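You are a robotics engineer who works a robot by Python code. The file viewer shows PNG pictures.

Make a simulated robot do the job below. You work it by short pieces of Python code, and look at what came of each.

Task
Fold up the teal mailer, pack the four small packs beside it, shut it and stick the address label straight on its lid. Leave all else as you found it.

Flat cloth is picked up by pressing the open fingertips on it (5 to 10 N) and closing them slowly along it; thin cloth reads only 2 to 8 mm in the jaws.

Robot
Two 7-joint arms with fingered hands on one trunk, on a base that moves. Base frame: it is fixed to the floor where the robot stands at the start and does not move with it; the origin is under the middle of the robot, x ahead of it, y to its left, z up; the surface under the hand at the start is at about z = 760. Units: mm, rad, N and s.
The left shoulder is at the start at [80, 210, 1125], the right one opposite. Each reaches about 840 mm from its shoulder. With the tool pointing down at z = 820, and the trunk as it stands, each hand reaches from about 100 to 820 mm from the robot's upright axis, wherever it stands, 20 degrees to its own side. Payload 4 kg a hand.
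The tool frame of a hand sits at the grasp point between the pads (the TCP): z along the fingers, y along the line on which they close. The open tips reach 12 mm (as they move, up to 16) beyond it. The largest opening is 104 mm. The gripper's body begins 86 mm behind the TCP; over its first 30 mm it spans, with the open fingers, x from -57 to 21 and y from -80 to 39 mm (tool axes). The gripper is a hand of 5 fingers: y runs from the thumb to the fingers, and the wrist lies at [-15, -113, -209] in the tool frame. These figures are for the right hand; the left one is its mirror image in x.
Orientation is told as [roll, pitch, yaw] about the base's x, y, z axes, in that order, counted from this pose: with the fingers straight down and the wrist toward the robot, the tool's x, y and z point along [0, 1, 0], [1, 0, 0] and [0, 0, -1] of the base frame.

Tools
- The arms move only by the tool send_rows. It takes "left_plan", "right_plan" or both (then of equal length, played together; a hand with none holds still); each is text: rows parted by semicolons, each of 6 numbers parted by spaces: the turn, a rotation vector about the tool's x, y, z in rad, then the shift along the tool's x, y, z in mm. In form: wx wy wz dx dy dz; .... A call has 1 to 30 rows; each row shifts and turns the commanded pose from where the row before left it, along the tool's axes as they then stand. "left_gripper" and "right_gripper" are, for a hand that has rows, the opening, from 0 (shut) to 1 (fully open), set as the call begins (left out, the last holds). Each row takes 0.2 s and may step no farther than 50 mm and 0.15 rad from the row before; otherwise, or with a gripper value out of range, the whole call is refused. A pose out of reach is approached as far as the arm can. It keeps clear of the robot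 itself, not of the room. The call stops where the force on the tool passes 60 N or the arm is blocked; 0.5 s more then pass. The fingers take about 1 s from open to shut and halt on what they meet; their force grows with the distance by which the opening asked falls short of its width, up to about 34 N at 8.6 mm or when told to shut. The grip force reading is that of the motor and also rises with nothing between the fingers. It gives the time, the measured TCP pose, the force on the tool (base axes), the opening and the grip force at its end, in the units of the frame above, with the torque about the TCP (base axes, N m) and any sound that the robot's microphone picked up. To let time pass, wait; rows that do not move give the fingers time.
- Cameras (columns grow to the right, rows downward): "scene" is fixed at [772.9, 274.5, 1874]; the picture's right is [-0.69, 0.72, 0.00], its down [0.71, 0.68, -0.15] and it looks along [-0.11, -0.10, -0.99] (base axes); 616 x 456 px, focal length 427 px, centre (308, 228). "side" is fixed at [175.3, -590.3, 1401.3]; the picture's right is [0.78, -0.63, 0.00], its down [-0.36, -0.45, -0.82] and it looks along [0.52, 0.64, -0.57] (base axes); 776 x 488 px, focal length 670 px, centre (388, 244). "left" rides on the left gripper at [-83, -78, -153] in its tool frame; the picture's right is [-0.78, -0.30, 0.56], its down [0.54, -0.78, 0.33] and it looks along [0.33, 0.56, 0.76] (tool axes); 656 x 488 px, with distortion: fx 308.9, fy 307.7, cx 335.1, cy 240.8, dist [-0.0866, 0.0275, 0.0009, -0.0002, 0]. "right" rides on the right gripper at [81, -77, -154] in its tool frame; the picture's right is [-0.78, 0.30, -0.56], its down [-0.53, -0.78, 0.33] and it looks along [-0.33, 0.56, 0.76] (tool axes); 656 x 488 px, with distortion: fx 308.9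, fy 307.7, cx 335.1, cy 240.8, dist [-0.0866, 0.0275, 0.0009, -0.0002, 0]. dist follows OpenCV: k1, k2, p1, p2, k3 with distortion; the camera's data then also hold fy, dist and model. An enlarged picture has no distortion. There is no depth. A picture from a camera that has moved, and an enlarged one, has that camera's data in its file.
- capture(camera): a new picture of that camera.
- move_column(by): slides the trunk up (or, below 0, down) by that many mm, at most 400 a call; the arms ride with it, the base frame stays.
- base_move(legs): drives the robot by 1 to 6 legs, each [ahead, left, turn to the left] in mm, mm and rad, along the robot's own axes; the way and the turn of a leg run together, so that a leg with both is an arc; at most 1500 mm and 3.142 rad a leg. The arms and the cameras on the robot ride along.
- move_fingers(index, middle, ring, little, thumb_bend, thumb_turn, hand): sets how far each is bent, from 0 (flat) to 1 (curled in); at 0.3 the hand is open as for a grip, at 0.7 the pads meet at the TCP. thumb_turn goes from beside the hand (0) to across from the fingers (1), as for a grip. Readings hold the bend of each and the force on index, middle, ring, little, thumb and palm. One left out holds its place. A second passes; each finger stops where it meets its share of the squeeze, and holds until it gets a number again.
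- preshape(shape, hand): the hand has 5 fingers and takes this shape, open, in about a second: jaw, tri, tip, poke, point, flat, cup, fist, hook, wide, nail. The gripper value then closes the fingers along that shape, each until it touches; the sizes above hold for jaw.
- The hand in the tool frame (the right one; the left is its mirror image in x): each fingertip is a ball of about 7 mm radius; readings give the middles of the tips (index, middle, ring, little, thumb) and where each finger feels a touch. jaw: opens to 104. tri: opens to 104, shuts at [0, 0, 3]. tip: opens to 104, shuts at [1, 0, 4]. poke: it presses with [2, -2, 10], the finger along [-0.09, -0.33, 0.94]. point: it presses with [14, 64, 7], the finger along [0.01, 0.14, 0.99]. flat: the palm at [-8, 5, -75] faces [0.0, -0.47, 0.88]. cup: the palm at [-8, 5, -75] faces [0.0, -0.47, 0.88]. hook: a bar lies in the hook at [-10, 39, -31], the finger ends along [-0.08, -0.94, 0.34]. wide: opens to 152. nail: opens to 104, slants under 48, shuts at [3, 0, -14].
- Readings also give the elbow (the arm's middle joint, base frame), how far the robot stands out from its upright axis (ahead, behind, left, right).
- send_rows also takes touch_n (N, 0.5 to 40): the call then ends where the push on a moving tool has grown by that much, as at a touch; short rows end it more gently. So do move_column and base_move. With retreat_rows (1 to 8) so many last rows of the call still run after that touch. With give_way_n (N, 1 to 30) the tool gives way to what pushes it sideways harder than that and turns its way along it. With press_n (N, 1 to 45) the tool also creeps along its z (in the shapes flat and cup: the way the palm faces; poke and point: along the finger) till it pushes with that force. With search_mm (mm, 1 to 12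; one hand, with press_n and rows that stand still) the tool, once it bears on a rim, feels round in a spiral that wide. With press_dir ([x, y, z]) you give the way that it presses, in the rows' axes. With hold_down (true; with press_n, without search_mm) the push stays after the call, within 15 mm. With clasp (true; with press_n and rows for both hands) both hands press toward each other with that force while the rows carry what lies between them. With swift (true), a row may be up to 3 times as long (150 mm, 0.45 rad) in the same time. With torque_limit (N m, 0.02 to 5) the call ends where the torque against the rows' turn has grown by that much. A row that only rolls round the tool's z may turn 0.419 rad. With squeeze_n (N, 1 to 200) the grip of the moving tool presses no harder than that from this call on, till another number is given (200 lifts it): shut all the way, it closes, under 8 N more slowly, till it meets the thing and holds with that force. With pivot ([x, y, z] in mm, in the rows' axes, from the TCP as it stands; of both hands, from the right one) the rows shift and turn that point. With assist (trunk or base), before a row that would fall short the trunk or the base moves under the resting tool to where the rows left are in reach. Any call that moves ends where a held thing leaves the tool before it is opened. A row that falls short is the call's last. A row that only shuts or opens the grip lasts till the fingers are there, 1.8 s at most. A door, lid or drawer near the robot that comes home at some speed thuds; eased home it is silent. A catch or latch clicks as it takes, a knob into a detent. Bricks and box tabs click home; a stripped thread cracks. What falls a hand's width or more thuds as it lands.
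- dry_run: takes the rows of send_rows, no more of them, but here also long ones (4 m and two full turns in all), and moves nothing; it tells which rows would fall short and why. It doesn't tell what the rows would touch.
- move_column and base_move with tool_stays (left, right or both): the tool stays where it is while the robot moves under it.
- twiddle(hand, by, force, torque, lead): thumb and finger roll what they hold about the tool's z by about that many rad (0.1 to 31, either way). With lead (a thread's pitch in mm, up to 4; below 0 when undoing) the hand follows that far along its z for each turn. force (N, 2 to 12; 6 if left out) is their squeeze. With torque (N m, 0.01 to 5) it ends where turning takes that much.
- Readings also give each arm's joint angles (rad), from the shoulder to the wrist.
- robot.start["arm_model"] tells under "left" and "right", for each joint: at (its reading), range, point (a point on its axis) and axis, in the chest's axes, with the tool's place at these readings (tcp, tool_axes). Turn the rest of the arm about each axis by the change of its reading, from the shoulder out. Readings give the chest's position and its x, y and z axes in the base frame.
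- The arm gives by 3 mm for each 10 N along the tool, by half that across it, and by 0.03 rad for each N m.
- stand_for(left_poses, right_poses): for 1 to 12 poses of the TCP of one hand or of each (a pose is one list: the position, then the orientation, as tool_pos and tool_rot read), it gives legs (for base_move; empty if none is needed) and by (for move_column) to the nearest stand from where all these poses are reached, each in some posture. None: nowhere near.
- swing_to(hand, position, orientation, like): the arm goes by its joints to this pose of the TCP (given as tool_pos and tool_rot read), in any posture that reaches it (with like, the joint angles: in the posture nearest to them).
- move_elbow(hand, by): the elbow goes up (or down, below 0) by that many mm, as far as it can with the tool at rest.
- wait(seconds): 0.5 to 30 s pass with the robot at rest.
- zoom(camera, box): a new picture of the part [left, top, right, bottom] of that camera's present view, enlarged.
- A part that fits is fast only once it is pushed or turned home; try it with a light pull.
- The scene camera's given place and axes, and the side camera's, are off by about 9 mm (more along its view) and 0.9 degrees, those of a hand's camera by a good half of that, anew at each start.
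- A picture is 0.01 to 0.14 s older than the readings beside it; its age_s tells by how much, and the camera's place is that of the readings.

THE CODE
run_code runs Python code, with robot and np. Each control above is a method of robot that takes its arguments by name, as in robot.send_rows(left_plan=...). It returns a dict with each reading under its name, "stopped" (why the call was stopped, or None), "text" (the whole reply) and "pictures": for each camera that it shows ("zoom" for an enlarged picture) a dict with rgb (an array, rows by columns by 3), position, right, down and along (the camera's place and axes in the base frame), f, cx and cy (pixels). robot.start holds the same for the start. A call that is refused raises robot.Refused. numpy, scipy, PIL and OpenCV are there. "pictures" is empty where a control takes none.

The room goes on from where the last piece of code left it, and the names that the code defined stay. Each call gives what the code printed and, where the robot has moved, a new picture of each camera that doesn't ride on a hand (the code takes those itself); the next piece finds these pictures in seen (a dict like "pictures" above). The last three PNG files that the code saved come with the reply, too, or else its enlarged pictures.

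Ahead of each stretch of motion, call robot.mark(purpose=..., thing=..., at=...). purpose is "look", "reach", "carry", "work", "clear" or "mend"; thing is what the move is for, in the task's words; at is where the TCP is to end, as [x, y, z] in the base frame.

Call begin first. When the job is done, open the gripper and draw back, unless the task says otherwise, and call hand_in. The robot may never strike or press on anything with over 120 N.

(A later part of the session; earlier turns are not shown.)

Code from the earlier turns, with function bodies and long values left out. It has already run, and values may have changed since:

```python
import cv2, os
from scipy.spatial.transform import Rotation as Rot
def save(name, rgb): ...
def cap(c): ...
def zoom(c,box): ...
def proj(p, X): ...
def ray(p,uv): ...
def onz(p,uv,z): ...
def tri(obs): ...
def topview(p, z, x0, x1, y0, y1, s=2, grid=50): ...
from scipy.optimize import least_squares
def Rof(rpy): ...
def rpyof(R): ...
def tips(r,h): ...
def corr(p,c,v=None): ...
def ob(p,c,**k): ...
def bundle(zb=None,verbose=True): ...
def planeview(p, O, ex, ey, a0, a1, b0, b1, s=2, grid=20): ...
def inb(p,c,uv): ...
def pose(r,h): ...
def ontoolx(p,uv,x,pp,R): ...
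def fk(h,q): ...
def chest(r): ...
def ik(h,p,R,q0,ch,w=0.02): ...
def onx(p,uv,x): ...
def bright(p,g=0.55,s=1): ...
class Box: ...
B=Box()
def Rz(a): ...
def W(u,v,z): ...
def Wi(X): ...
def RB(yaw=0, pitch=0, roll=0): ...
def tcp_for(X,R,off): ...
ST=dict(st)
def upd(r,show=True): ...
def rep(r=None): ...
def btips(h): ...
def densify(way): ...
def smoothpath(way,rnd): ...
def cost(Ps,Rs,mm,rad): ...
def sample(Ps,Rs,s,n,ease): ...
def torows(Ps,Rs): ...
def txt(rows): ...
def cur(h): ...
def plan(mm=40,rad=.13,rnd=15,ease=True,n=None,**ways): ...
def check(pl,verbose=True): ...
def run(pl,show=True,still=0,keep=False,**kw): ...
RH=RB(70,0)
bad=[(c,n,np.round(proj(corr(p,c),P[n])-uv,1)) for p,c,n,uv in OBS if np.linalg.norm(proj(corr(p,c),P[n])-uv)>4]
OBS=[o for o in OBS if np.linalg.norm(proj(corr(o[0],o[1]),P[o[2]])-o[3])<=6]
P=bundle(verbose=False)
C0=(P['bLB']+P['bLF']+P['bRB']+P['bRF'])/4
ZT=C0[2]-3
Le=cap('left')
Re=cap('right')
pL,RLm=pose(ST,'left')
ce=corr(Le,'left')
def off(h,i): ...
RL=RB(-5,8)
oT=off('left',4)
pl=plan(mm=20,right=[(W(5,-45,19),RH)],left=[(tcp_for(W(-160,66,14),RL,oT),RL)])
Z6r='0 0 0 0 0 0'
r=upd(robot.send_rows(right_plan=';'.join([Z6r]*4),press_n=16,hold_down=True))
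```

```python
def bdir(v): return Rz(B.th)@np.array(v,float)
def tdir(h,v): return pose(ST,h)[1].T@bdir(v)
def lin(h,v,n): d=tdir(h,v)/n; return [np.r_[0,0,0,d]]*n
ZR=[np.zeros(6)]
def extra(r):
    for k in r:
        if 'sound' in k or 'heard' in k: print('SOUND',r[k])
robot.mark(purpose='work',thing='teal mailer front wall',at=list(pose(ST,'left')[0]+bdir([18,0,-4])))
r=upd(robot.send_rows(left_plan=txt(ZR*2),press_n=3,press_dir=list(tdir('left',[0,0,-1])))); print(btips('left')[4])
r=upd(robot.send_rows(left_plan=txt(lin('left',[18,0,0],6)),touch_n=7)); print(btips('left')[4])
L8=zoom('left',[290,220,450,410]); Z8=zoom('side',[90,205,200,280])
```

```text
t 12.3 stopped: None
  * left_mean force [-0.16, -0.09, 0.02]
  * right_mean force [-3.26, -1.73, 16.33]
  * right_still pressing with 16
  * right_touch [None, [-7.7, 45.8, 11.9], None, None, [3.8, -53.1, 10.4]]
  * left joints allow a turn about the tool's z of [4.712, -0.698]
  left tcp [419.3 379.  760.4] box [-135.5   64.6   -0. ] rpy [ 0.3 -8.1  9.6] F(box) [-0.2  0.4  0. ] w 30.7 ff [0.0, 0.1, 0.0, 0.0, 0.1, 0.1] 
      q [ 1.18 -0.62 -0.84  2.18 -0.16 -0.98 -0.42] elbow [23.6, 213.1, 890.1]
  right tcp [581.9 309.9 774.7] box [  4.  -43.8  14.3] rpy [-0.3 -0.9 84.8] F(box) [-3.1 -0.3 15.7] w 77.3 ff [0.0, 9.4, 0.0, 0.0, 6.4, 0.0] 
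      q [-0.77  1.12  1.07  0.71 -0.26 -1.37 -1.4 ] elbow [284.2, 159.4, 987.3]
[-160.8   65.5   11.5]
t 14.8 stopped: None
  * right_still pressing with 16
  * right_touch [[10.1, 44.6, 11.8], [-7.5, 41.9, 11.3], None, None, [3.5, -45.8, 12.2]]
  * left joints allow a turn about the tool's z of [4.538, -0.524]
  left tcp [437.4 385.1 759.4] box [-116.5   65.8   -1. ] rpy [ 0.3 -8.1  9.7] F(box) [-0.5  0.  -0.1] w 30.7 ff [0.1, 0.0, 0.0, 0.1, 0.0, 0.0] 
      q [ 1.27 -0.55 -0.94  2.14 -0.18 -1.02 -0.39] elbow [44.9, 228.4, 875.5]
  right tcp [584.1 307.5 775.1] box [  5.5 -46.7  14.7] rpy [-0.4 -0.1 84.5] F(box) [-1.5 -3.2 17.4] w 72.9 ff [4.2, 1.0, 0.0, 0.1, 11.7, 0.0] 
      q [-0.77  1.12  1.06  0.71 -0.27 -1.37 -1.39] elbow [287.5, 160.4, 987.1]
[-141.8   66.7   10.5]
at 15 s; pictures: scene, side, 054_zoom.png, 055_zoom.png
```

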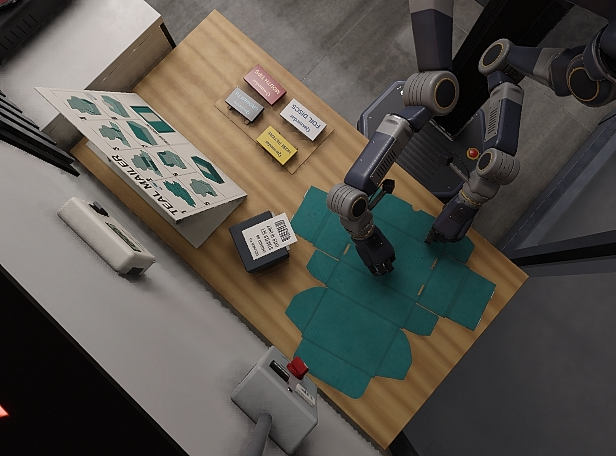

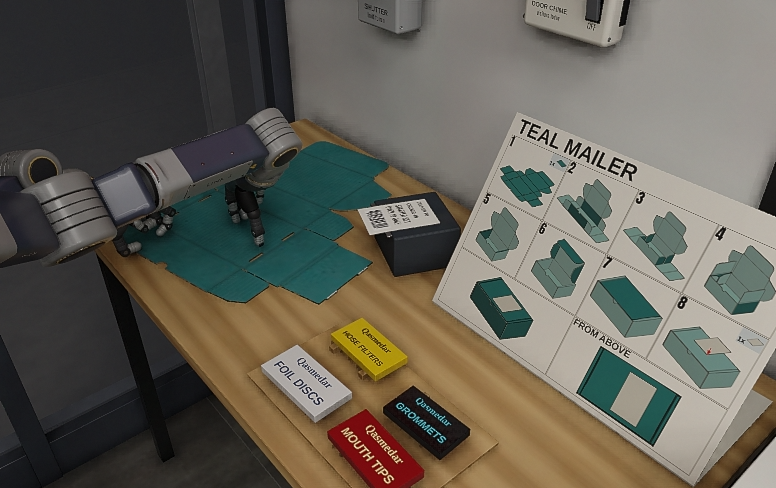

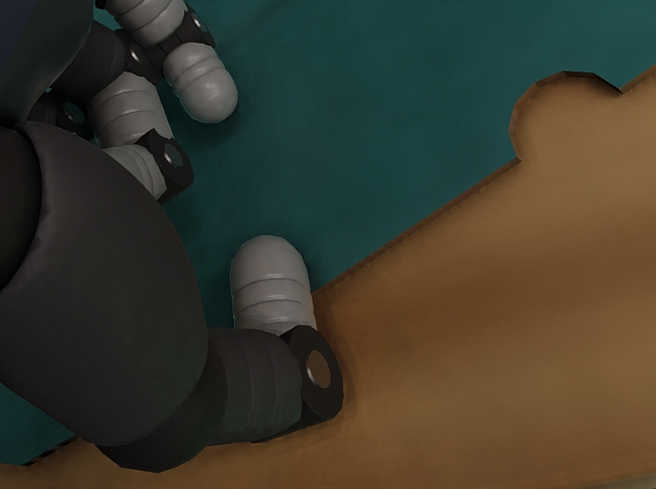

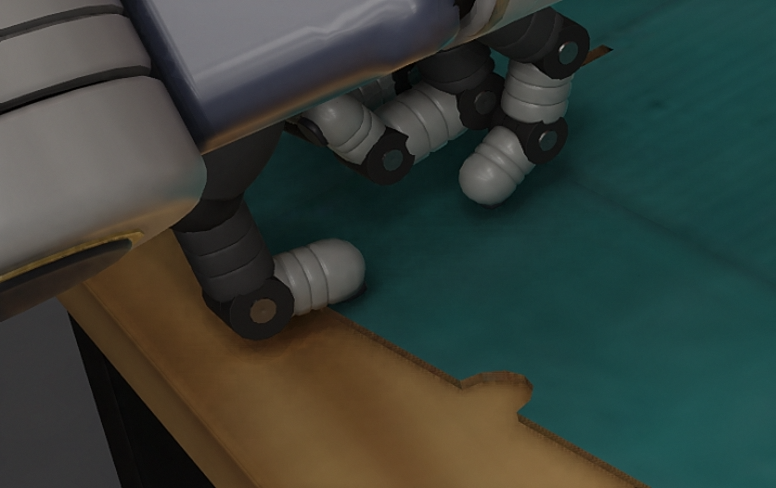

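```python
robot.mark(purpose='mend',thing='teal mailer front wall',at=list(pose(ST,'left')[0]+bdir([-17,0,-4])))
r=upd(robot.send_rows(left_plan=txt(lin('left',[-17,0,0],2)+lin('left',[0,0,-9],9)),touch_n=2.5)); print(btips('left')[4], r.get('left_touch'))
Z8=zoom('side',[90,205,200,280])
```

```text
t 17.4 stopped: stopped in row 9 (left hand): the force on the tool changed by as much as was asked; the commanded pose now lies on the row's line, as far along as the tool got
  * left_touch [None, None, None, None, [1.9, -24.9, -7.0]]
  * right_still pressing with 16
  * right_touch [[9.3, 48.8, 11.1], [-8.3, 44.2, 11.0], None, None, [4.2, -48.8, 11.7]]
  * left joints allow a turn about the tool's z of [4.712, -0.698]
  * stopped in row 9 (left hand) the force on the tool changed by as much as was asked; the commanded pose now lies on the row's line, as far along as the tool got
  left tcp [421.1 380.9 757.3] box [-133.3   66.    -3.1] rpy [ 0.3 -8.1  9.7] F(box) [1.4 0.8 1.4] w 31.1 ff [0.0, 0.0, 0.1, 0.0, 1.9, 0.0] 
      q [ 1.19 -0.62 -0.84  2.17 -0.16 -0.98 -0.43] elbow [24.5, 217.3, 885.3]
  right tcp [583.8 310.4 774.1] box [  6.  -43.8  13.7] rpy [-0.4  0.  84.6] F(box) [ 0.3  2.6 17. ] w 74.5 ff [0.1, 4.3, 0.1, 0.1, 11.9, 0.1] 
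      q [-0.77  1.12  1.06  0.7  -0.27 -1.37 -1.39] elbow [288.5, 158.6, 983.5]
[-158.6   66.8    8.4] [None, None, None, None, [1.9, -24.9, -7.0]]
at 17 s; pictures: scene, side, 058_zoom.png
```

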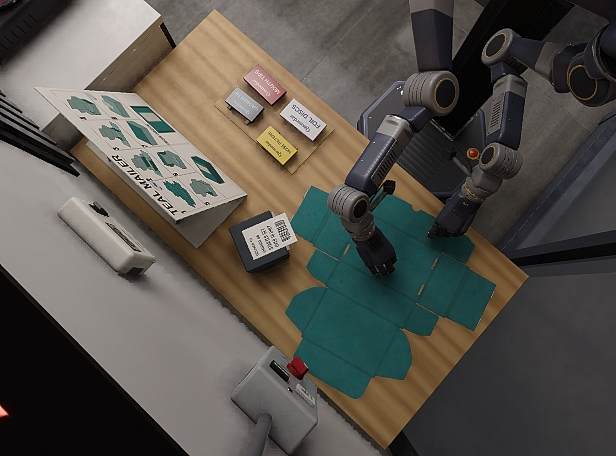

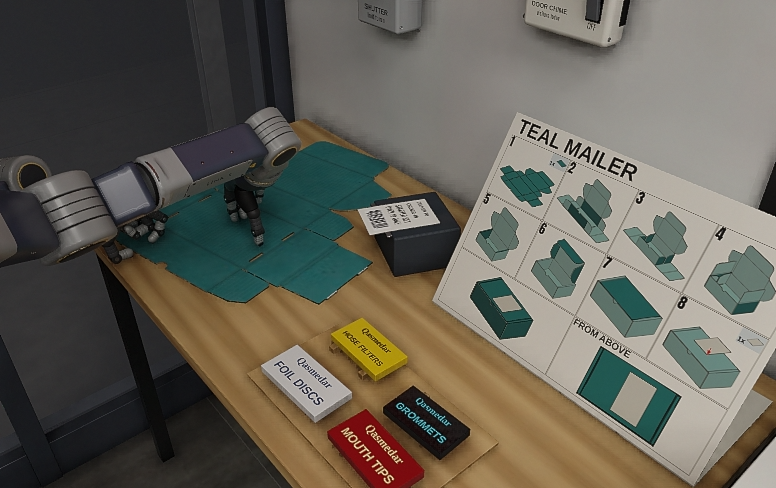

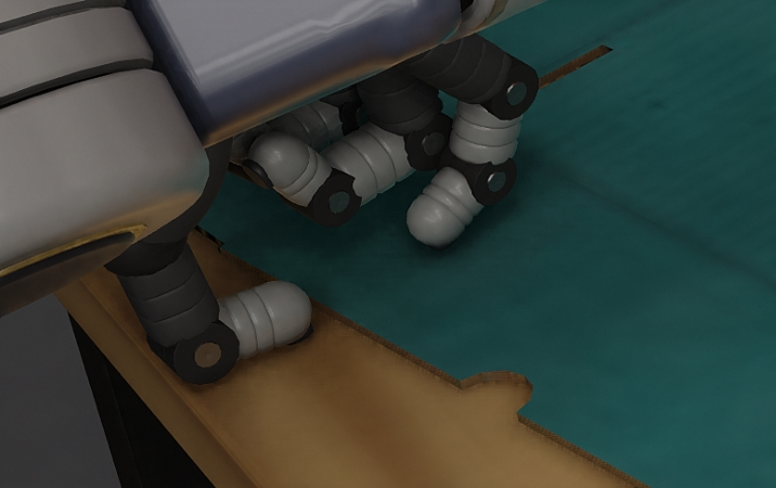

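```python
robot.mark(purpose='work',thing='teal mailer front wall',at=list(pose(ST,'left')[0]+bdir([12,0,0])))
r=upd(robot.send_rows(left_plan=txt(lin('left',[12,0,0],8)),touch_n=8,press_n=3,press_dir=list(tdir('left',[0,0,-1])))); print(btips('left')[4], r.get('left_touch'),r['left_fingertips'][4])
L8=zoom('left',[320,290,400,370]); Z8=zoom('side',[100,225,180,275])
```

```text
t 19.4 stopped: None
  * left_touch [None, None, None, None, [2.0, -21.2, -7.1]]
  * right_still pressing with 16
  * right_touch [[9.5, 49.0, 11.6], [-7.2, 44.7, 11.3], None, None, [4.4, -50.1, 12.0]]
  * left joints allow a turn about the tool's z of [4.538, -0.698]
  left tcp [430.3 381.  755.7] box [-124.4   63.7   -4.7] rpy [ 0.5 -8.   9.6] F(box) [-4.4 -0.3  2. ] w 32.1 ff [0.0, 0.1, 0.0, 0.0, 8.0, 0.1] 
      q [ 1.23 -0.57 -0.89  2.14 -0.17 -1.   -0.4 ] elbow [37.2, 223.5, 878.4]
  right tcp [583.6 310.8 773.2] box [  5.9 -43.4  12.8] rpy [-0.5  0.  84.5] F(box) [ 1.9  2.3 15. ] w 74.9 ff [0.4, 3.8, 0.0, 0.1, 11.2, 0.0] 
      q [-0.77  1.12  1.06  0.7  -0.27 -1.36 -1.39] elbow [288.5, 158.6, 983.5]
[-151.8   63.3    6.2] [None, None, None, None, [2.0, -21.2, -7.1]] [-2.8, -25.5, -14.6]
at 19 s; pictures: scene, side, 061_zoom.png, 062_zoom.png
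```

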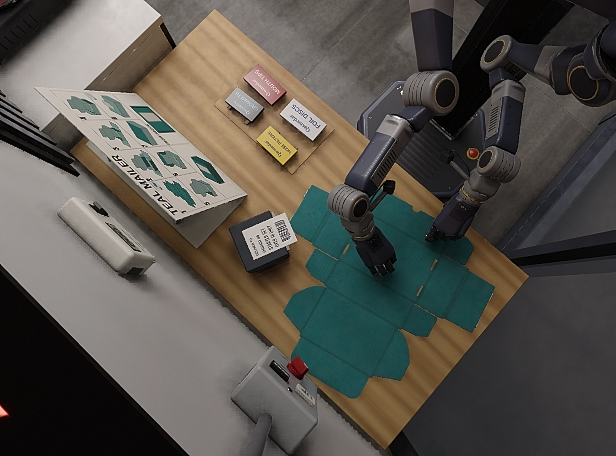

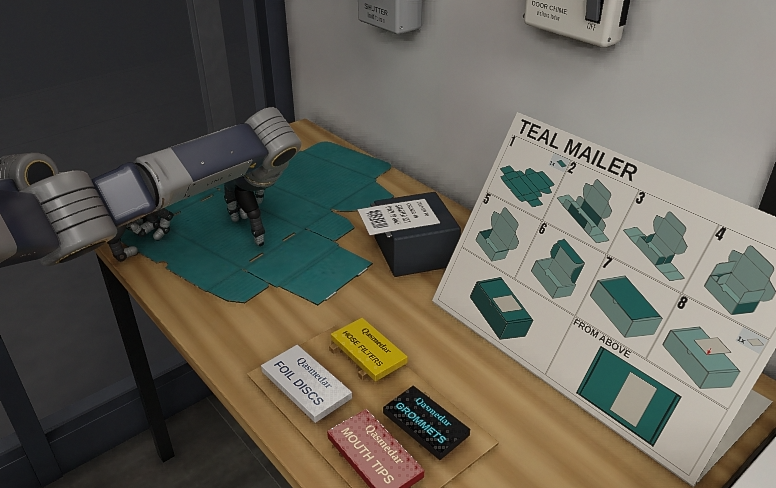

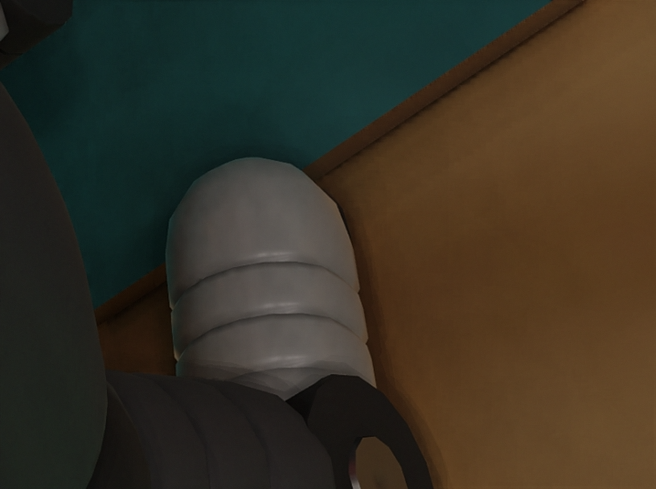

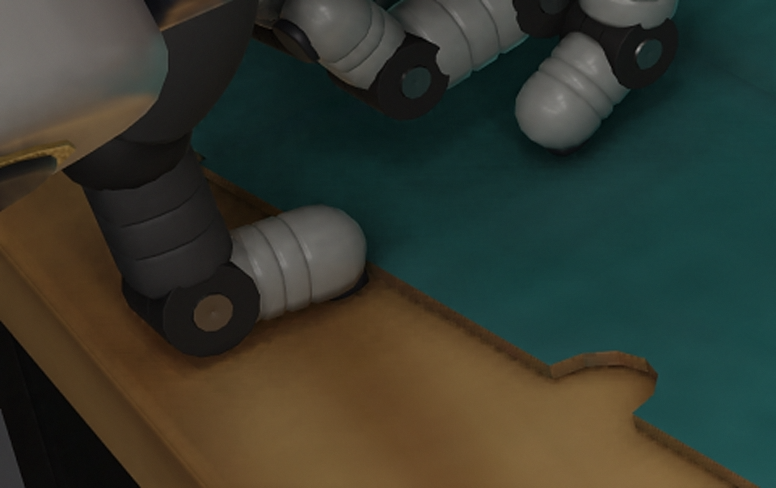

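```python
r=upd(robot.send_rows(left_plan=txt(lin('left',[0.5,0,6],3)+lin('left',[2.5,0,10],3)+ZR*2))); print(btips('left')[4], r.get('left_touch'),r['left_fingertips'][4])
L8=zoom('left',[290,220,450,410]); Z8=zoom('side',[95,205,205,280])
```

```text
t 21.3 stopped: None
  * left_mean force [-0.26, -0.01, 0.01]
  * right_mean force [1.0, 1.68, 16.24]
  * right_still pressing with 16
  * right_touch [[9.4, 49.2, 11.3], [-8.6, 45.4, 11.6], None, None, [3.5, -48.6, 10.6]]
  * left joints allow a turn about the tool's z of [4.538, -0.698]
  left tcp [435.7 384.2 771.4] box [-118.3   65.4   11. ] rpy [ 0.3 -7.9  9.7] F(box) [-0.3 -0.  -0.3] w 30.7 ff [0.0, 0.0, 0.1, 0.0, 0.0, 0.0] 
      q [ 1.26 -0.54 -0.96  2.17 -0.2  -1.07 -0.36] elbow [47.8, 231.1, 875.0]
  right tcp [584.4 310.5 774. ] box [  6.6 -43.9  13.6] rpy [-0.5  0.  84.5] F(box) [ 1.6  1.4 16.9] w 74.9 ff [0.8, 4.1, 0.1, 0.0, 11.2, 0.1] 
      q [-0.77  1.12  1.06  0.7  -0.27 -1.36 -1.39] elbow [286.3, 159.7, 989.0]
[-143.2   67.2   22.8] None [-0.4, -23.1, -15.2]
at 21 s; pictures: scene, side, 065_zoom.png, 066_zoom.png
```

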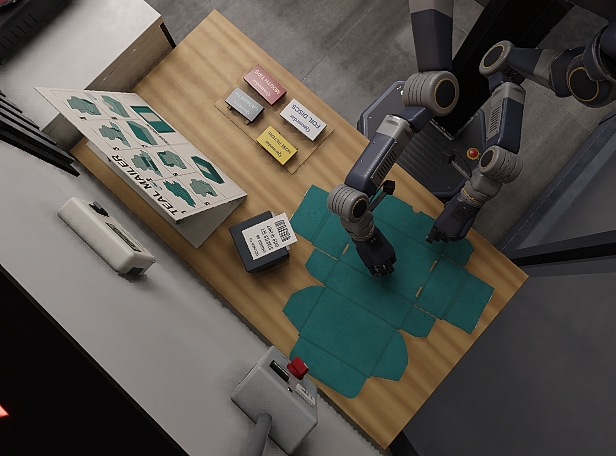

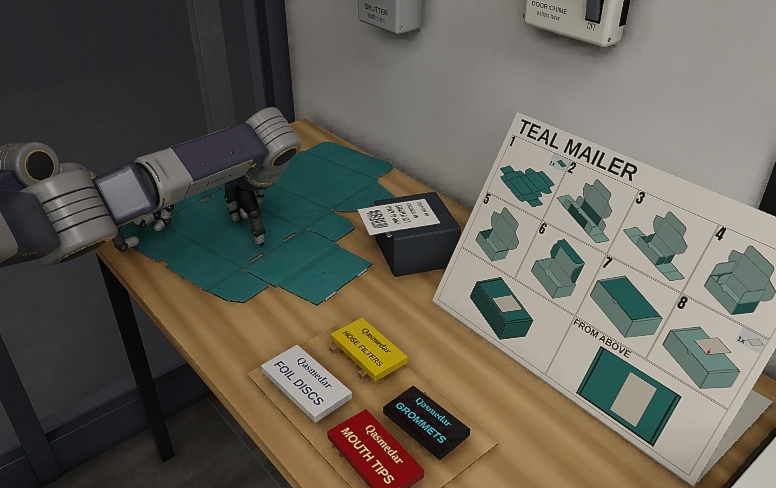

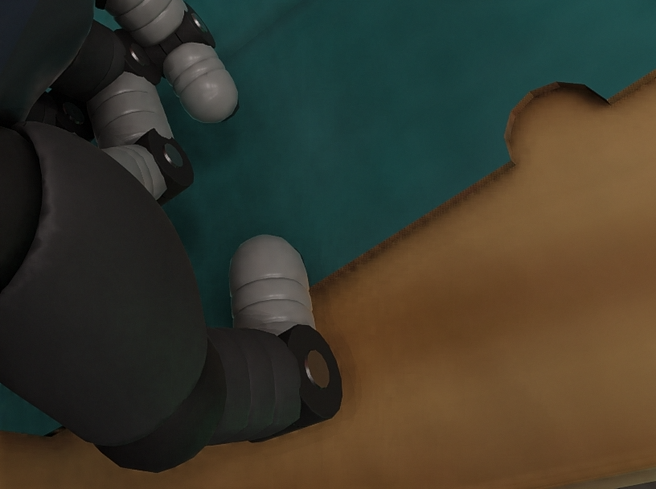

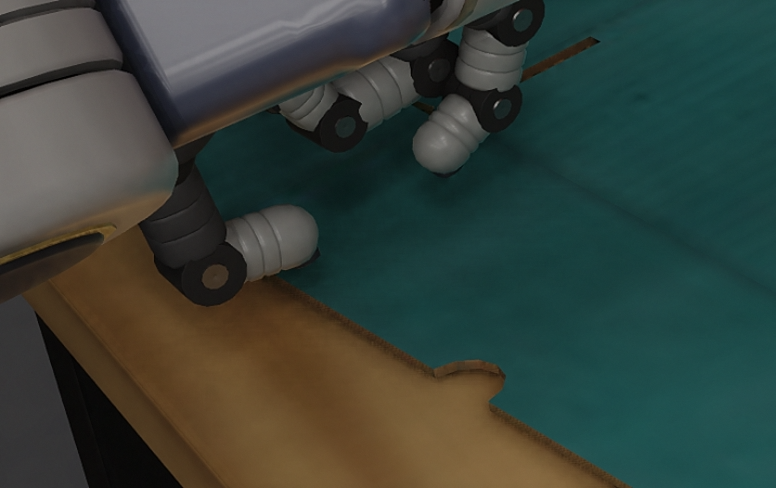

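```python
import copy
TB=2.7
def mirror(pts): return [(u,-v) for u,v in pts]
PAN={'base':[(-71.5,-112.5),(71.5,-112.5),(71.5,112.5),(-71.5,112.5)],
 'front':[(-71.5,-110),(-146.3,-110),(-146.3,-11),(-138,-7),(-135,0),(-138,7),(-146.3,11),(-146.3,110),(-71.5,110)],
 'back':[(71.5,-110),(146,-110),(146,110),(71.5,110)],
 'lid':[(146,-102.5),(286,-102.5),(286,102.5),(146,102.5)],
 'tuck':[(286,-97),(338,-97),(351,-92),(356,-79),(356,79),(351,92),(338,97),(286,97)],
 'efL':[(-74.5,110),(-74.5,173),(-77,176.5),(-128.5,176.5),(-142,154),(-144,110)],
 'ebL':[(74.5,110),(74.5,173),(77,176.5),(128.5,176.5),(142,154),(144,110)],
 'dL':[(148,102.5),(156,123),(167,139),(186,155),(208.5,168),(256,168),(280,102.5)],
 'oL':[(-73,112.5),(-73,188),(73,188),(73,112.5)],'sL':[(-68.5,188),(-68.5,194.5),(68.5,194.5),(68.5,188)],
 'iL':[(-68.5,194.5),(-65.4,268),(-51,268),(-50,271),(-26,271),(-25,268),(25,268),(26,271),(50,271),(51,268),(65.4,268),(68.5,194.5)]}
for k in list(PAN):
    if k.endswith('L'): PAN[k[:-1]+'R']=mirror(PAN[k])
HIN={'front':('base',(-71.5,0),(0,1,0)),'back':('base',(71.5,0),(0,-1,0)),'lid':('back',(146,0),(0,-1,0)),'tuck':('lid',(286,0),(0,-1,0))}
for s,sg in (('L',1),('R',-1)):
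    for n,par,v in (('ef','front',110),('eb','back',110),('d','lid',102.5),('o','base',112.5),('s','o'+s,188),('i','s'+s,194.5)): HIN[n+s]=(par,(0,sg*v),(sg,0,0))
ANG={k:0. for k in HIN}
def panelT(k,A):
    if k=='base': return np.eye(3),np.zeros(3)
    par,h,ax=HIN[k]; Rp,tp=panelT(par,A); h=np.array([h[0],h[1],TB/2]); Rk=Rot.from_rotvec(np.radians(A[k])*np.array(ax,float)).as_matrix()
    return Rp@Rk, tp+Rp@(h-Rk@h)
def pp(k,uv,A=None,z=TB):
    Rk,tk=panelT(k,A or ANG); uv=np.atleast_2d(np.array(uv,float)); return np.c_[uv,np.full(len(uv),z)]@Rk.T+tk
def Wm(X): return B.c+np.asarray(X)@Rz(B.th).T
def overlay(p,c,A=None,g=.7,s=1.5,keys=None):
    im=bright(p,g,s).copy(); q=corr(p,c)
    for k in keys or PAN:
        pts=np.array(PAN[k],float); pts=np.concatenate([np.linspace(a,b,6) for a,b in zip(pts,np.roll(pts,-1,0))])
        X=Wm(pp(k,pts,A))
        if ((X-q['position'])@q['along']).min()<15: continue
        uv=(proj(q,X)+.5)*s-.5; cv2.polylines(im,[np.round(uv*8).astype(np.int32)],True,(255,60,255),1,cv2.LINE_AA,3)
    return im
def tealmask(p):
    a=cv2.GaussianBlur(p['rgb'].astype(np.float32),(0,0),.8); return (a[...,1]-a[...,0]>12)&(a[...,2]-a[...,0]>8)&(a[...,1]>a[...,2]-12)
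def woodmask(p):
    a=cv2.GaussianBlur(p['rgb'].astype(np.float32),(0,0),.8); return (a[...,0]-a[...,2]>22)&(a[...,0]>a[...,1])
from scipy.spatial import cKDTree
def fitflat(p,c,keys):
    m=tealmask(p); e=m&~cv2.erode(m.astype(np.uint8),np.ones((3,3))).astype(bool)&cv2.dilate(woodmask(p).astype(np.uint8),np.ones((7,7))).astype(bool)
    ys,xs=np.nonzero(e); q=corr(p,c); E=np.array([onz(q,(x,y),ZT+TB)[:2] for x,y in zip(xs,ys)])
    M=np.concatenate([np.linspace(a,b,int(np.linalg.norm(np.subtract(a,b))*4)+2) for k in keys for a,b in zip(PAN[k],PAN[k][1:]+PAN[k][:1])]); T=cKDTree(M)
    def f(x): return T.query((E-x[:2])@Rz(x[2]/200)[:2,:2])[0]
    x=np.r_[B.c[:2],B.th*200]
    for sc in (8,3,1.2): x=least_squares(f,x,loss='cauchy',f_scale=sc,diff_step=2e-4).x
    print('fit',x[:2].round(1),np.degrees(x[2]/200).round(2),'median',np.median(f(x)).round(2),len(E)); return x[:2],x[2]/200
Zs=zoom('scene',[265,165,515,415]); c_,t_=fitflat(Zs,'scene',list(PAN)); B.c[:2]=c_; B.th=t_
save('a.png',overlay(Zs,'scene',s=2))
Bs=copy.deepcopy(B); B.c=np.array([495,305,ZT]); B.th=np.radians(26)
for yaw,pit in ((-15,30),(-40,30),(-55,30),(-40,12)):
    R=RB(yaw,pit); pl=plan(left=[(tcp_for(W(-160,70,30),R,oT),R),(tcp_for(W(-160,70,-10),R,oT),R),(tcp_for(W(-132,70,-10),R,oT),R),(tcp_for(W(-115,70,50),R,oT),R),(tcp_for(W(-45,70,60),R,oT),R)],rnd=3)
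    print(yaw,pit); check(pl)
B=Bs
```

```text
fit [570.1 349.1] 13.48 median 1.28 1854
-15 30
left 9 rows; max err 0.0 0.0 elbow ymax 237.0 wrist ymax 374.0 elbow zmin 870.0 q end [ 0.89 -0.7  -0.74  2.2  -0.2  -0.48 -0.27]
every row is in reach
left fingertips at the last pose, as now bent (base frame): [[464.0, 355.0, 843.0], [422.0, 358.0, 859.0], [412.0, 372.0, 864.0], [406.0, 382.0, 870.0], [423.0, 348.0, 821.0]]
-40 30
left 11 rows; max err 0.0 0.0 elbow ymax 384.0 wrist ymax 406.0 elbow zmin 858.0 q end [ 0.24 -0.4  -0.05  2.19  0.59 -0.76 -0.65]
every row is in reach
left fingertips at the last pose, as now bent (base frame): [[463.0, 337.0, 843.0], [426.0, 357.0, 859.0], [424.0, 374.0, 864.0], [422.0, 386.0, 870.0], [423.0, 348.0, 821.0]]
-55 30
left 12 rows; max err 0.0 0.0 elbow ymax 332.0 wrist ymax 447.0 elbow zmin 843.0 q end [ 0.54 -0.28 -0.14  2.12  0.91 -1.13 -1.02]
every row is in reach
left fingertips at the last pose, as now bent (base frame): [[459.0, 327.0, 843.0], [429.0, 356.0, 859.0], [431.0, 373.0, 864.0], [432.0, 385.0, 870.0], [424.0, 348.0, 821.0]]
-40 12
left 10 rows; max err 0.0 0.0 elbow ymax 345.0 wrist ymax 395.0 elbow zmin 833.0 q end [ 0.76 -0.16 -0.63  2.19  0.23 -1.27 -0.4 ]
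every row is in reach
left fingertips at the last pose, as now bent (base frame): [[467.0, 336.0, 829.0], [437.0, 354.0, 857.0], [437.0, 371.0, 864.0], [437.0, 382.0, 870.0], [424.0, 348.0, 821.0]]
at 21 s; pictures: scene, side, a.png
```

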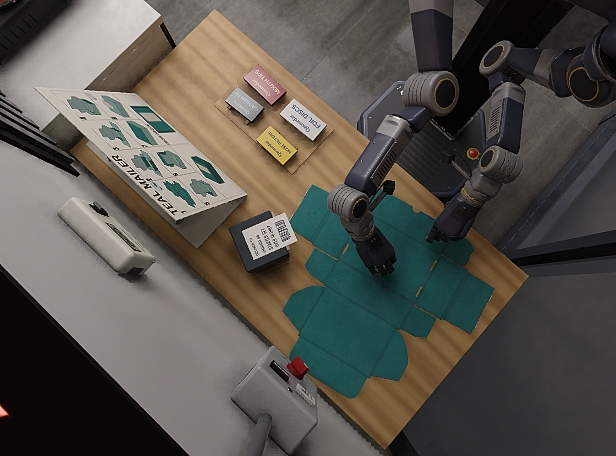

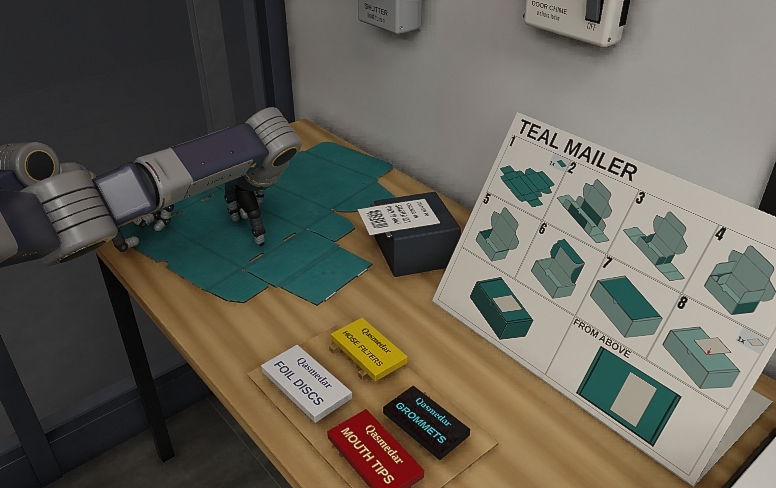

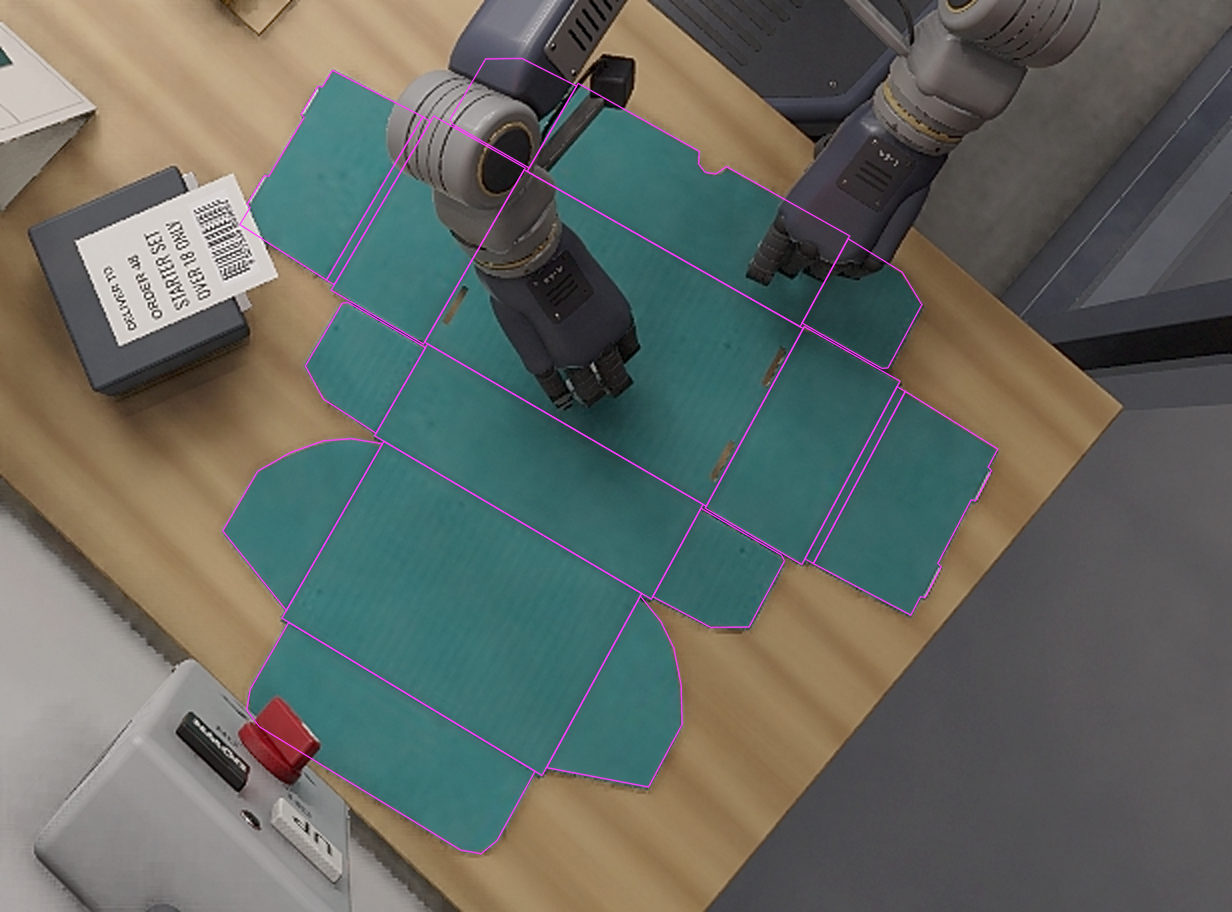

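```python
def carry_way(h,c1,th1,n=6,dz=0,p0R0=None):
    p0,R0=p0R0 or cur(h); out=[]
    for t in np.linspace(0,1,n+1)[1:]:
        d=Rz((th1-B.th)*t); c=B.c+(np.asarray(c1)-B.c)*t
        out.append((c+d@(p0-B.c)+[0,0,dz*min(1,3*t)],d@R0))
    return out
c1=np.array([495,305,ZT]); th1=np.radians(26)
wr=carry_way('right',c1,th1,dz=0.5)
tilt=Rot.from_rotvec([np.radians(-0.0),0,0]).as_matrix()
B.c=c1.copy(); B.th=th1
RL=RB(-40,30); oT=np.array([-1.,-23.4,-15.])
pl=plan(mm=12,rad=.08,right=wr,left=[(tcp_for(W(-165,72,22),RL,oT),RL)])
check(pl)
robot.mark(purpose='work',thing='teal mailer, slid to the table edge',at=list(wr[-1][0]))
r=run(pl,still=2)
Zs=zoom('scene',[265,140,515,390]); c_,t_=fitflat(Zs,'scene',list(PAN)); B.c[:2]=c_; B.th=t_
save('a.png',overlay(Zs,'scene',s=2)); print(btips('right'),btips('left'))
```

```text
right 12 rows; max err 0.0 0.0 elbow ymax 168.0 wrist ymax 196.0 elbow zmin 957.0 q end [-0.91  1.    1.12  1.04 -0.21 -1.66 -1.63]
left 12 rows; max err 0.0 0.0 elbow ymax 375.0 wrist ymax 374.0 elbow zmin 870.0 q end [ 0.03 -0.93 -0.13  2.24  0.71 -0.21 -0.87]
every row is in reach
left fingertips at the last pose, as now bent (base frame): [[354.0, 286.0, 804.0], [317.0, 306.0, 820.0], [315.0, 323.0, 826.0], [313.0, 335.0, 831.0], [315.0, 297.0, 783.0]]
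right fingertips at the last pose, as now bent (base frame): [[504.0, 312.0, 762.0], [521.0, 313.0, 763.0], [536.0, 318.0, 766.0], [552.0, 320.0, 781.0], [521.0, 224.0, 762.0]]
t 25.9 stopped: None
  * left_mean force [-0.29, -0.33, 0.33]
  * right_mean force [3.44, 2.58, 12.61]
  * right_touch [[9.9, 49.8, 10.1], [-8.4, 46.0, 10.3], None, None, [-1.3, -46.7, 8.4]]
  * left joints allow a turn about the tool's z of [1.047, -0.175]
  * right joints allow a turn about the tool's z of [3.316, -0.873]
  left tcp [341.2 290.4 781. ] box [-144.6   54.3   20.6] rpy [  0.2 -30.1 -13.9] F(box) [ 0.8 -0.2  0.1] w 30.7 ff [0.0, 0.0, 0.1, 0.0, 0.0, 0.0] 
      q [-0.07 -0.94 -0.13  2.25  0.28 -0.15 -0.41] elbow [-142.8, 400.7, 963.5]
  right tcp [518.5 270.3 772.3] box [  5.9 -41.5  11.9] rpy [-0.7 -1.  97.3] F(box) [ 4.5  0.3 12.1] w 74.9 ff [1.8, 6.0, 0.0, 0.0, 7.4, 0.1] 
      q [-0.9   0.97  1.08  1.06 -0.15 -1.68 -1.62] elbow [245.3, 161.7, 944.8]
fit [556.9 337.8] 10.55 median 1.34 2040
[[ -53.3  -12.8    8.9]
 [ -34.7  -14.1   10. ]
 [ -20.8  -13.8   13.2]
 [  -4.6  -15.6   28. ]
 [ -49.  -101.6    8.6]] [[-209.3  -14.3   44.2]
 [-241.8   11.9   59.1]
 [-240.6   28.9   64.8]
 [-240.6   41.5   70.5]
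 [-247.     3.6   21.9]]
at 26 s; pictures: scene, side, a.png
```

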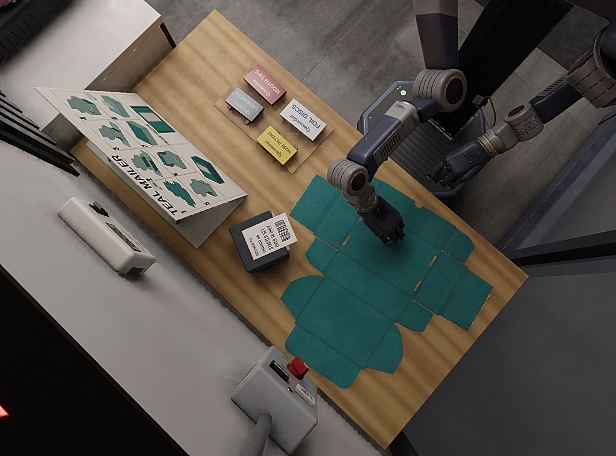

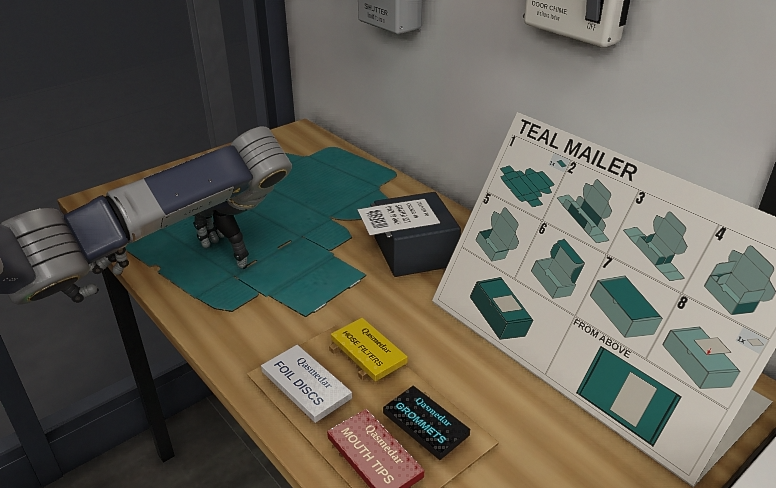

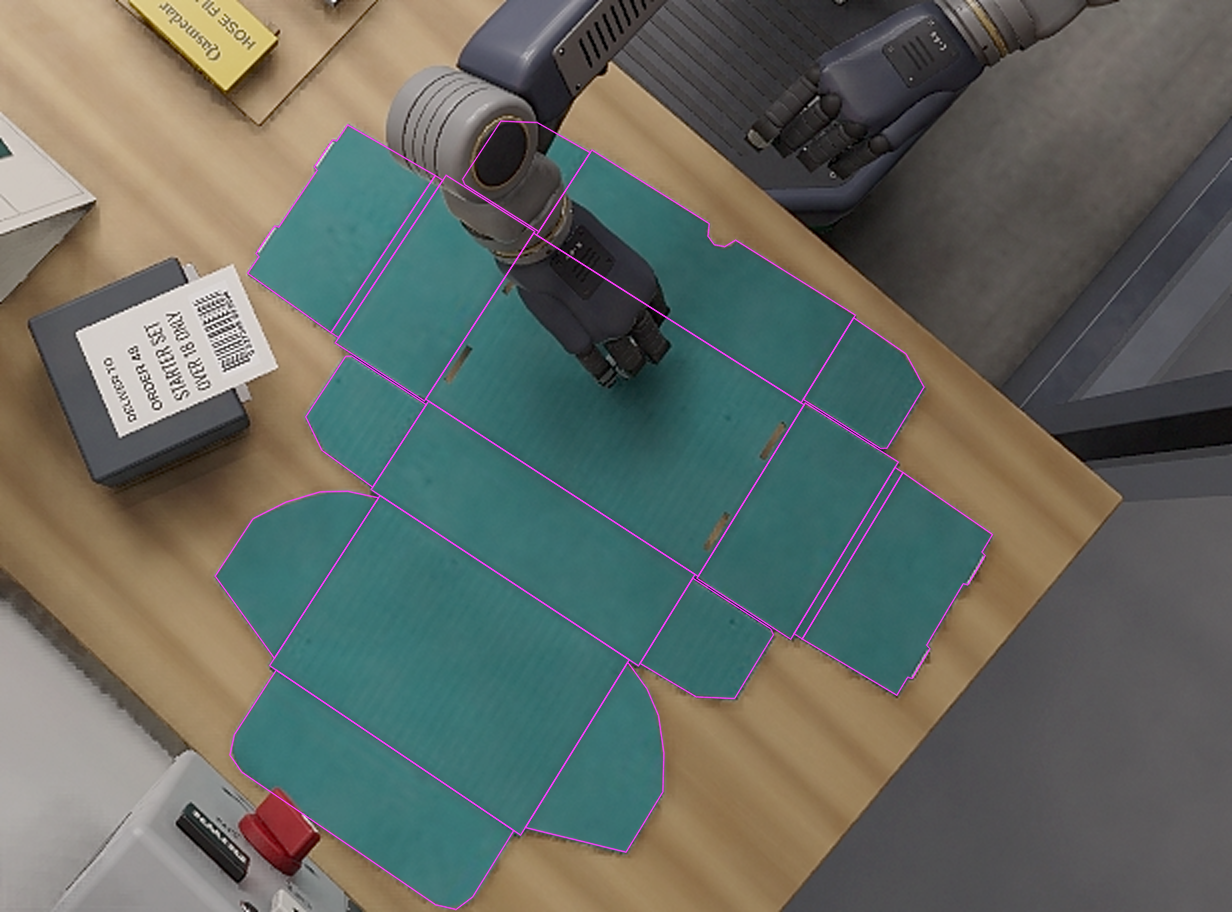

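```python
robot.mark(purpose='mend',thing='teal mailer, slid to the table edge',at=list(W(5,-58,0)))
r=upd(robot.preshape(shape='wide',hand='right'),False); print(r['right_fingertips'],r['right_bend'],r['right_gripper_width'],btips('right'))
```

```text
[[6.8, 79.9, -12.8], [-10.6, 80.5, -12.2], [-28.4, 80.2, -14.6], [-43.4, 70.8, -31.5], [0.7, -82.1, -12.7]] [0.16, 0.17, 0.16, 0.09, 0.0, 1.0] 148.1 [[ -56.1   17.3   17.4]
 [ -38.6   17.    16.8]
 [ -20.9   15.8   19.2]
 [  -6.4    5.5   36.2]
 [ -58.5 -144.8   16.8]]
at 27 s; pictures: scene, side
```

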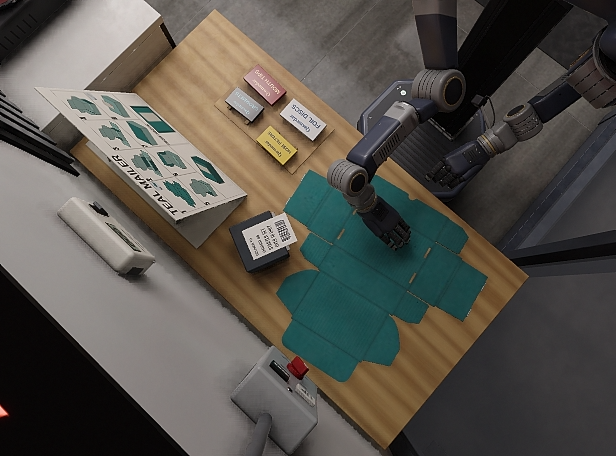

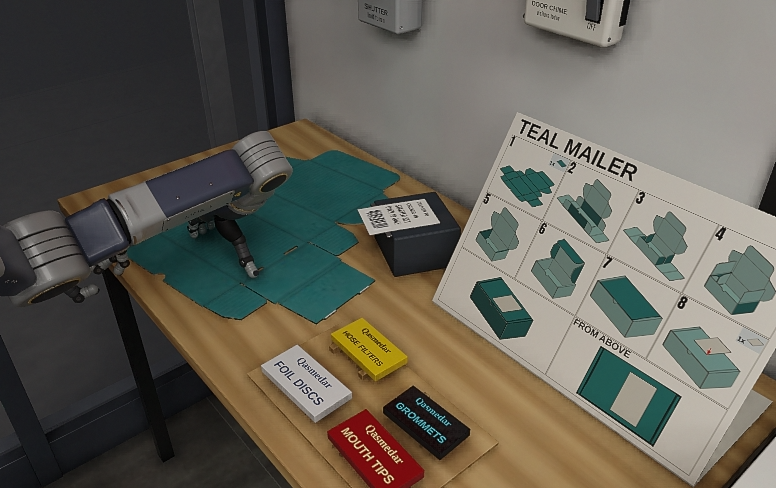

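```python
def refit(box=[255,135,515,395],keys=None,show=True):
    Zs=zoom('scene',box); c_,t_=fitflat(Zs,'scene',keys or list(PAN)); B.c[:2]=c_; B.th=t_
    if show: save('a.png',overlay(Zs,'scene',s=2))
B.c[1]-=18; refit(show=False)
RH=RB(80,0)
pl=plan(mm=25,right=[(W(-25,-55,8),RB(83,0)),(W(5,-58,3),RH)]); r=run(pl,show=False)
r=upd(robot.send_rows(right_plan=txt(lin('right',[0,0,-12],6)),touch_n=6)); print(btips('right'))
refit()
```

```text
fit [553.3 315. ] 11.95 median 1.36 1906
t 30.6 stopped: stopped in row 6 (right hand): the force on the tool changed by as much as was asked; the commanded pose now lies on the row's line, as far along as the tool got
  * right_touch [None, [-8.3, 86.9, -5.5], None, None, [0.1, -84.3, -7.8]]
  * right joints allow a turn about the tool's z of [2.793, -0.524]
  * stopped in row 6 (right hand) the force on the tool changed by as much as was asked; the commanded pose now lies on the row's line, as far along as the tool got
  left tcp [341.9 290.1 780.1] box [-212.    19.4   19.7] rpy [  0.2 -30.  -14. ] F(box) [-0.4  0.1  0.1] w 30.7 ff [0.0, 0.1, 0.0, 0.1, 0.2, 0.0] 
      q [-0.07 -0.94 -0.13  2.24  0.28 -0.15 -0.41] elbow [-146.4, 400.8, 962.6]
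  right tcp [569.6 260.9 756.9] box [  4.7 -56.3  -3.5] rpy [-0.2 -0.6 92.1] F(box) [ 0.1 -0.2  2. ] w 151.7 ff [0.0, 1.3, 0.0, 0.0, 0.3, 0.0] 
      q [-0.73  1.04  1.07  0.8  -0.2  -1.52 -1.59] elbow [287.8, 143.9, 968.4]
[[  12.4   25.2   10.8]
 [  29.2   23.2   10.4]
 [  47.1   20.5   15. ]
 [  61.6   11.7   35.8]
 [ -10.2 -139.1   12.2]]
fit [553.2 315. ] 11.93 median 1.34 1856
at 31 s; pictures: scene, side, a.png
```

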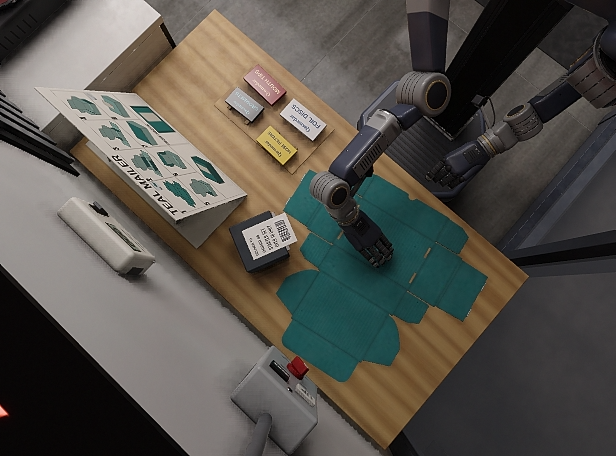

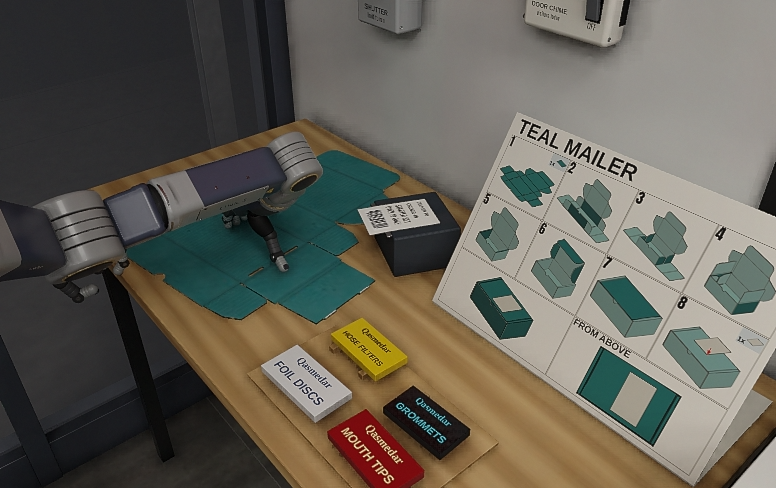

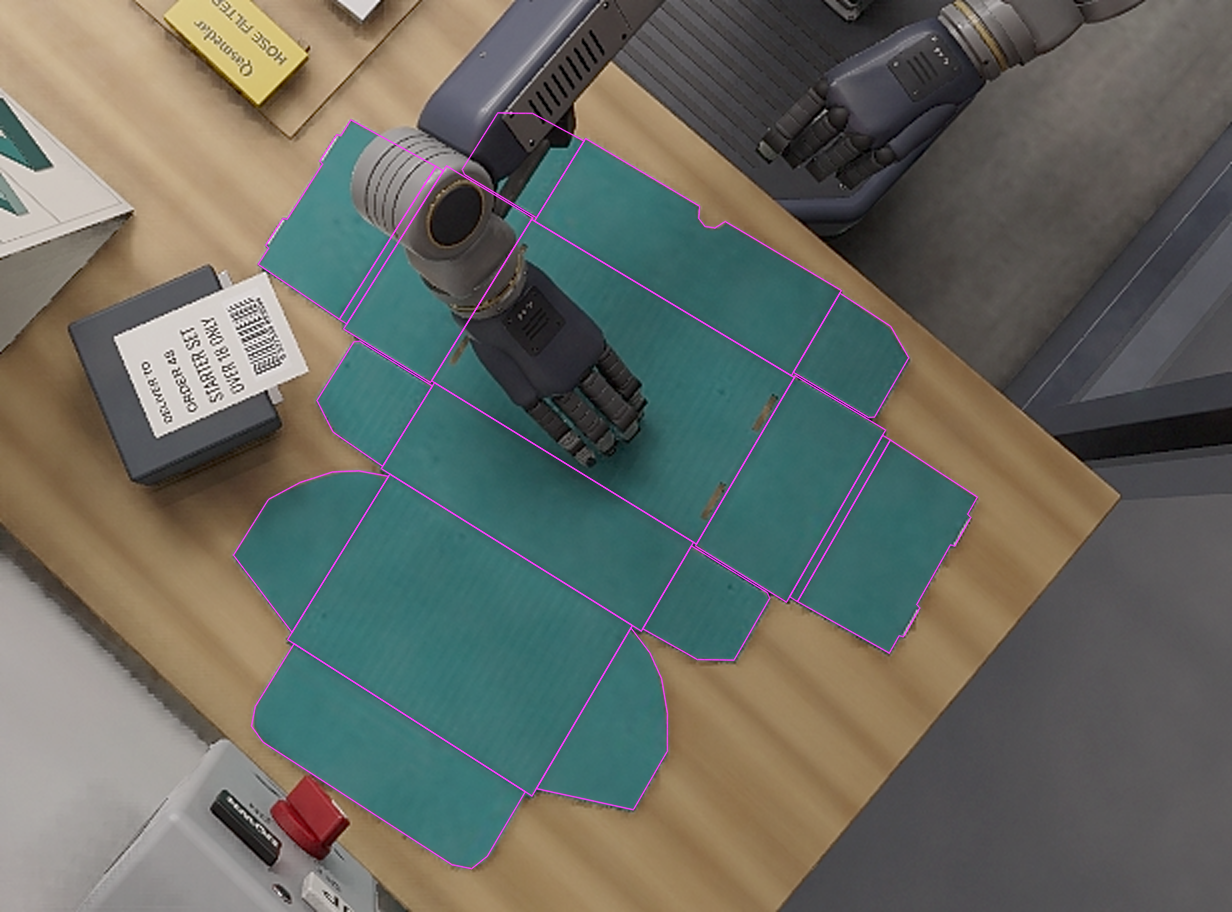

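```python
wr=carry_way('right',c1,th1)
robot.mark(purpose='work',thing='teal mailer, slid to the table edge',at=list(wr[-1][0]))
pl=plan(mm=10,rad=.06,right=wr)
r=upd(robot.send_rows(right_plan=txt(ZR*2+torows(*pl['right'])),press_n=7))
B.c=c1.copy(); B.th=th1
refit(); print(btips('right'),btips('left'))
```

```text
t 32.7 stopped: None
  * right_touch [None, [-8.6, 88.6, -7.5], None, None, [0.9, -84.0, -8.7]]
  * right joints allow a turn about the tool's z of [3.491, -0.698]
  left tcp [341.8 290.1 780. ] box [-212.    19.3   19.6] rpy [  0.2 -30.  -14. ] F(box) [-0.7  0.1 -0.1] w 30.7 ff [0.0, 0.0, 0.1, 0.1, 0.0, 0.0] 
      q [-0.07 -0.94 -0.13  2.24  0.28 -0.15 -0.41] elbow [-146.4, 400.8, 962.6]
  right tcp [526.1 257.7 754.7] box [-38.4 -50.4  -5.7] rpy [ -0.5  -0.6 105.5] F(box) [ 3.6 -0.9  7.7] w 151.8 ff [0.0, 5.7, 0.0, 0.1, 2.7, 0.0] 
      q [-0.79  0.99  1.03  0.9  -0.15 -1.69 -1.76] elbow [269.0, 149.6, 950.2]
fit [549.7 314.6] 11.38 median 1.37 1917
[[ -46.6   29.8    8.6]
 [ -28.4   33.4    9.4]
 [ -11.9   33.6   12.9]
 [   4.3   28.5   33.8]
 [ -28.1 -135.1    8.4]] [[-197.3    9.6   43.2]
 [-229.3   36.2   58.2]
 [-227.8   53.2   63.9]
 [-227.6   65.8   69.6]
 [-234.7   28.    21. ]]
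at 33 s; pictures: scene, side, a.png
```

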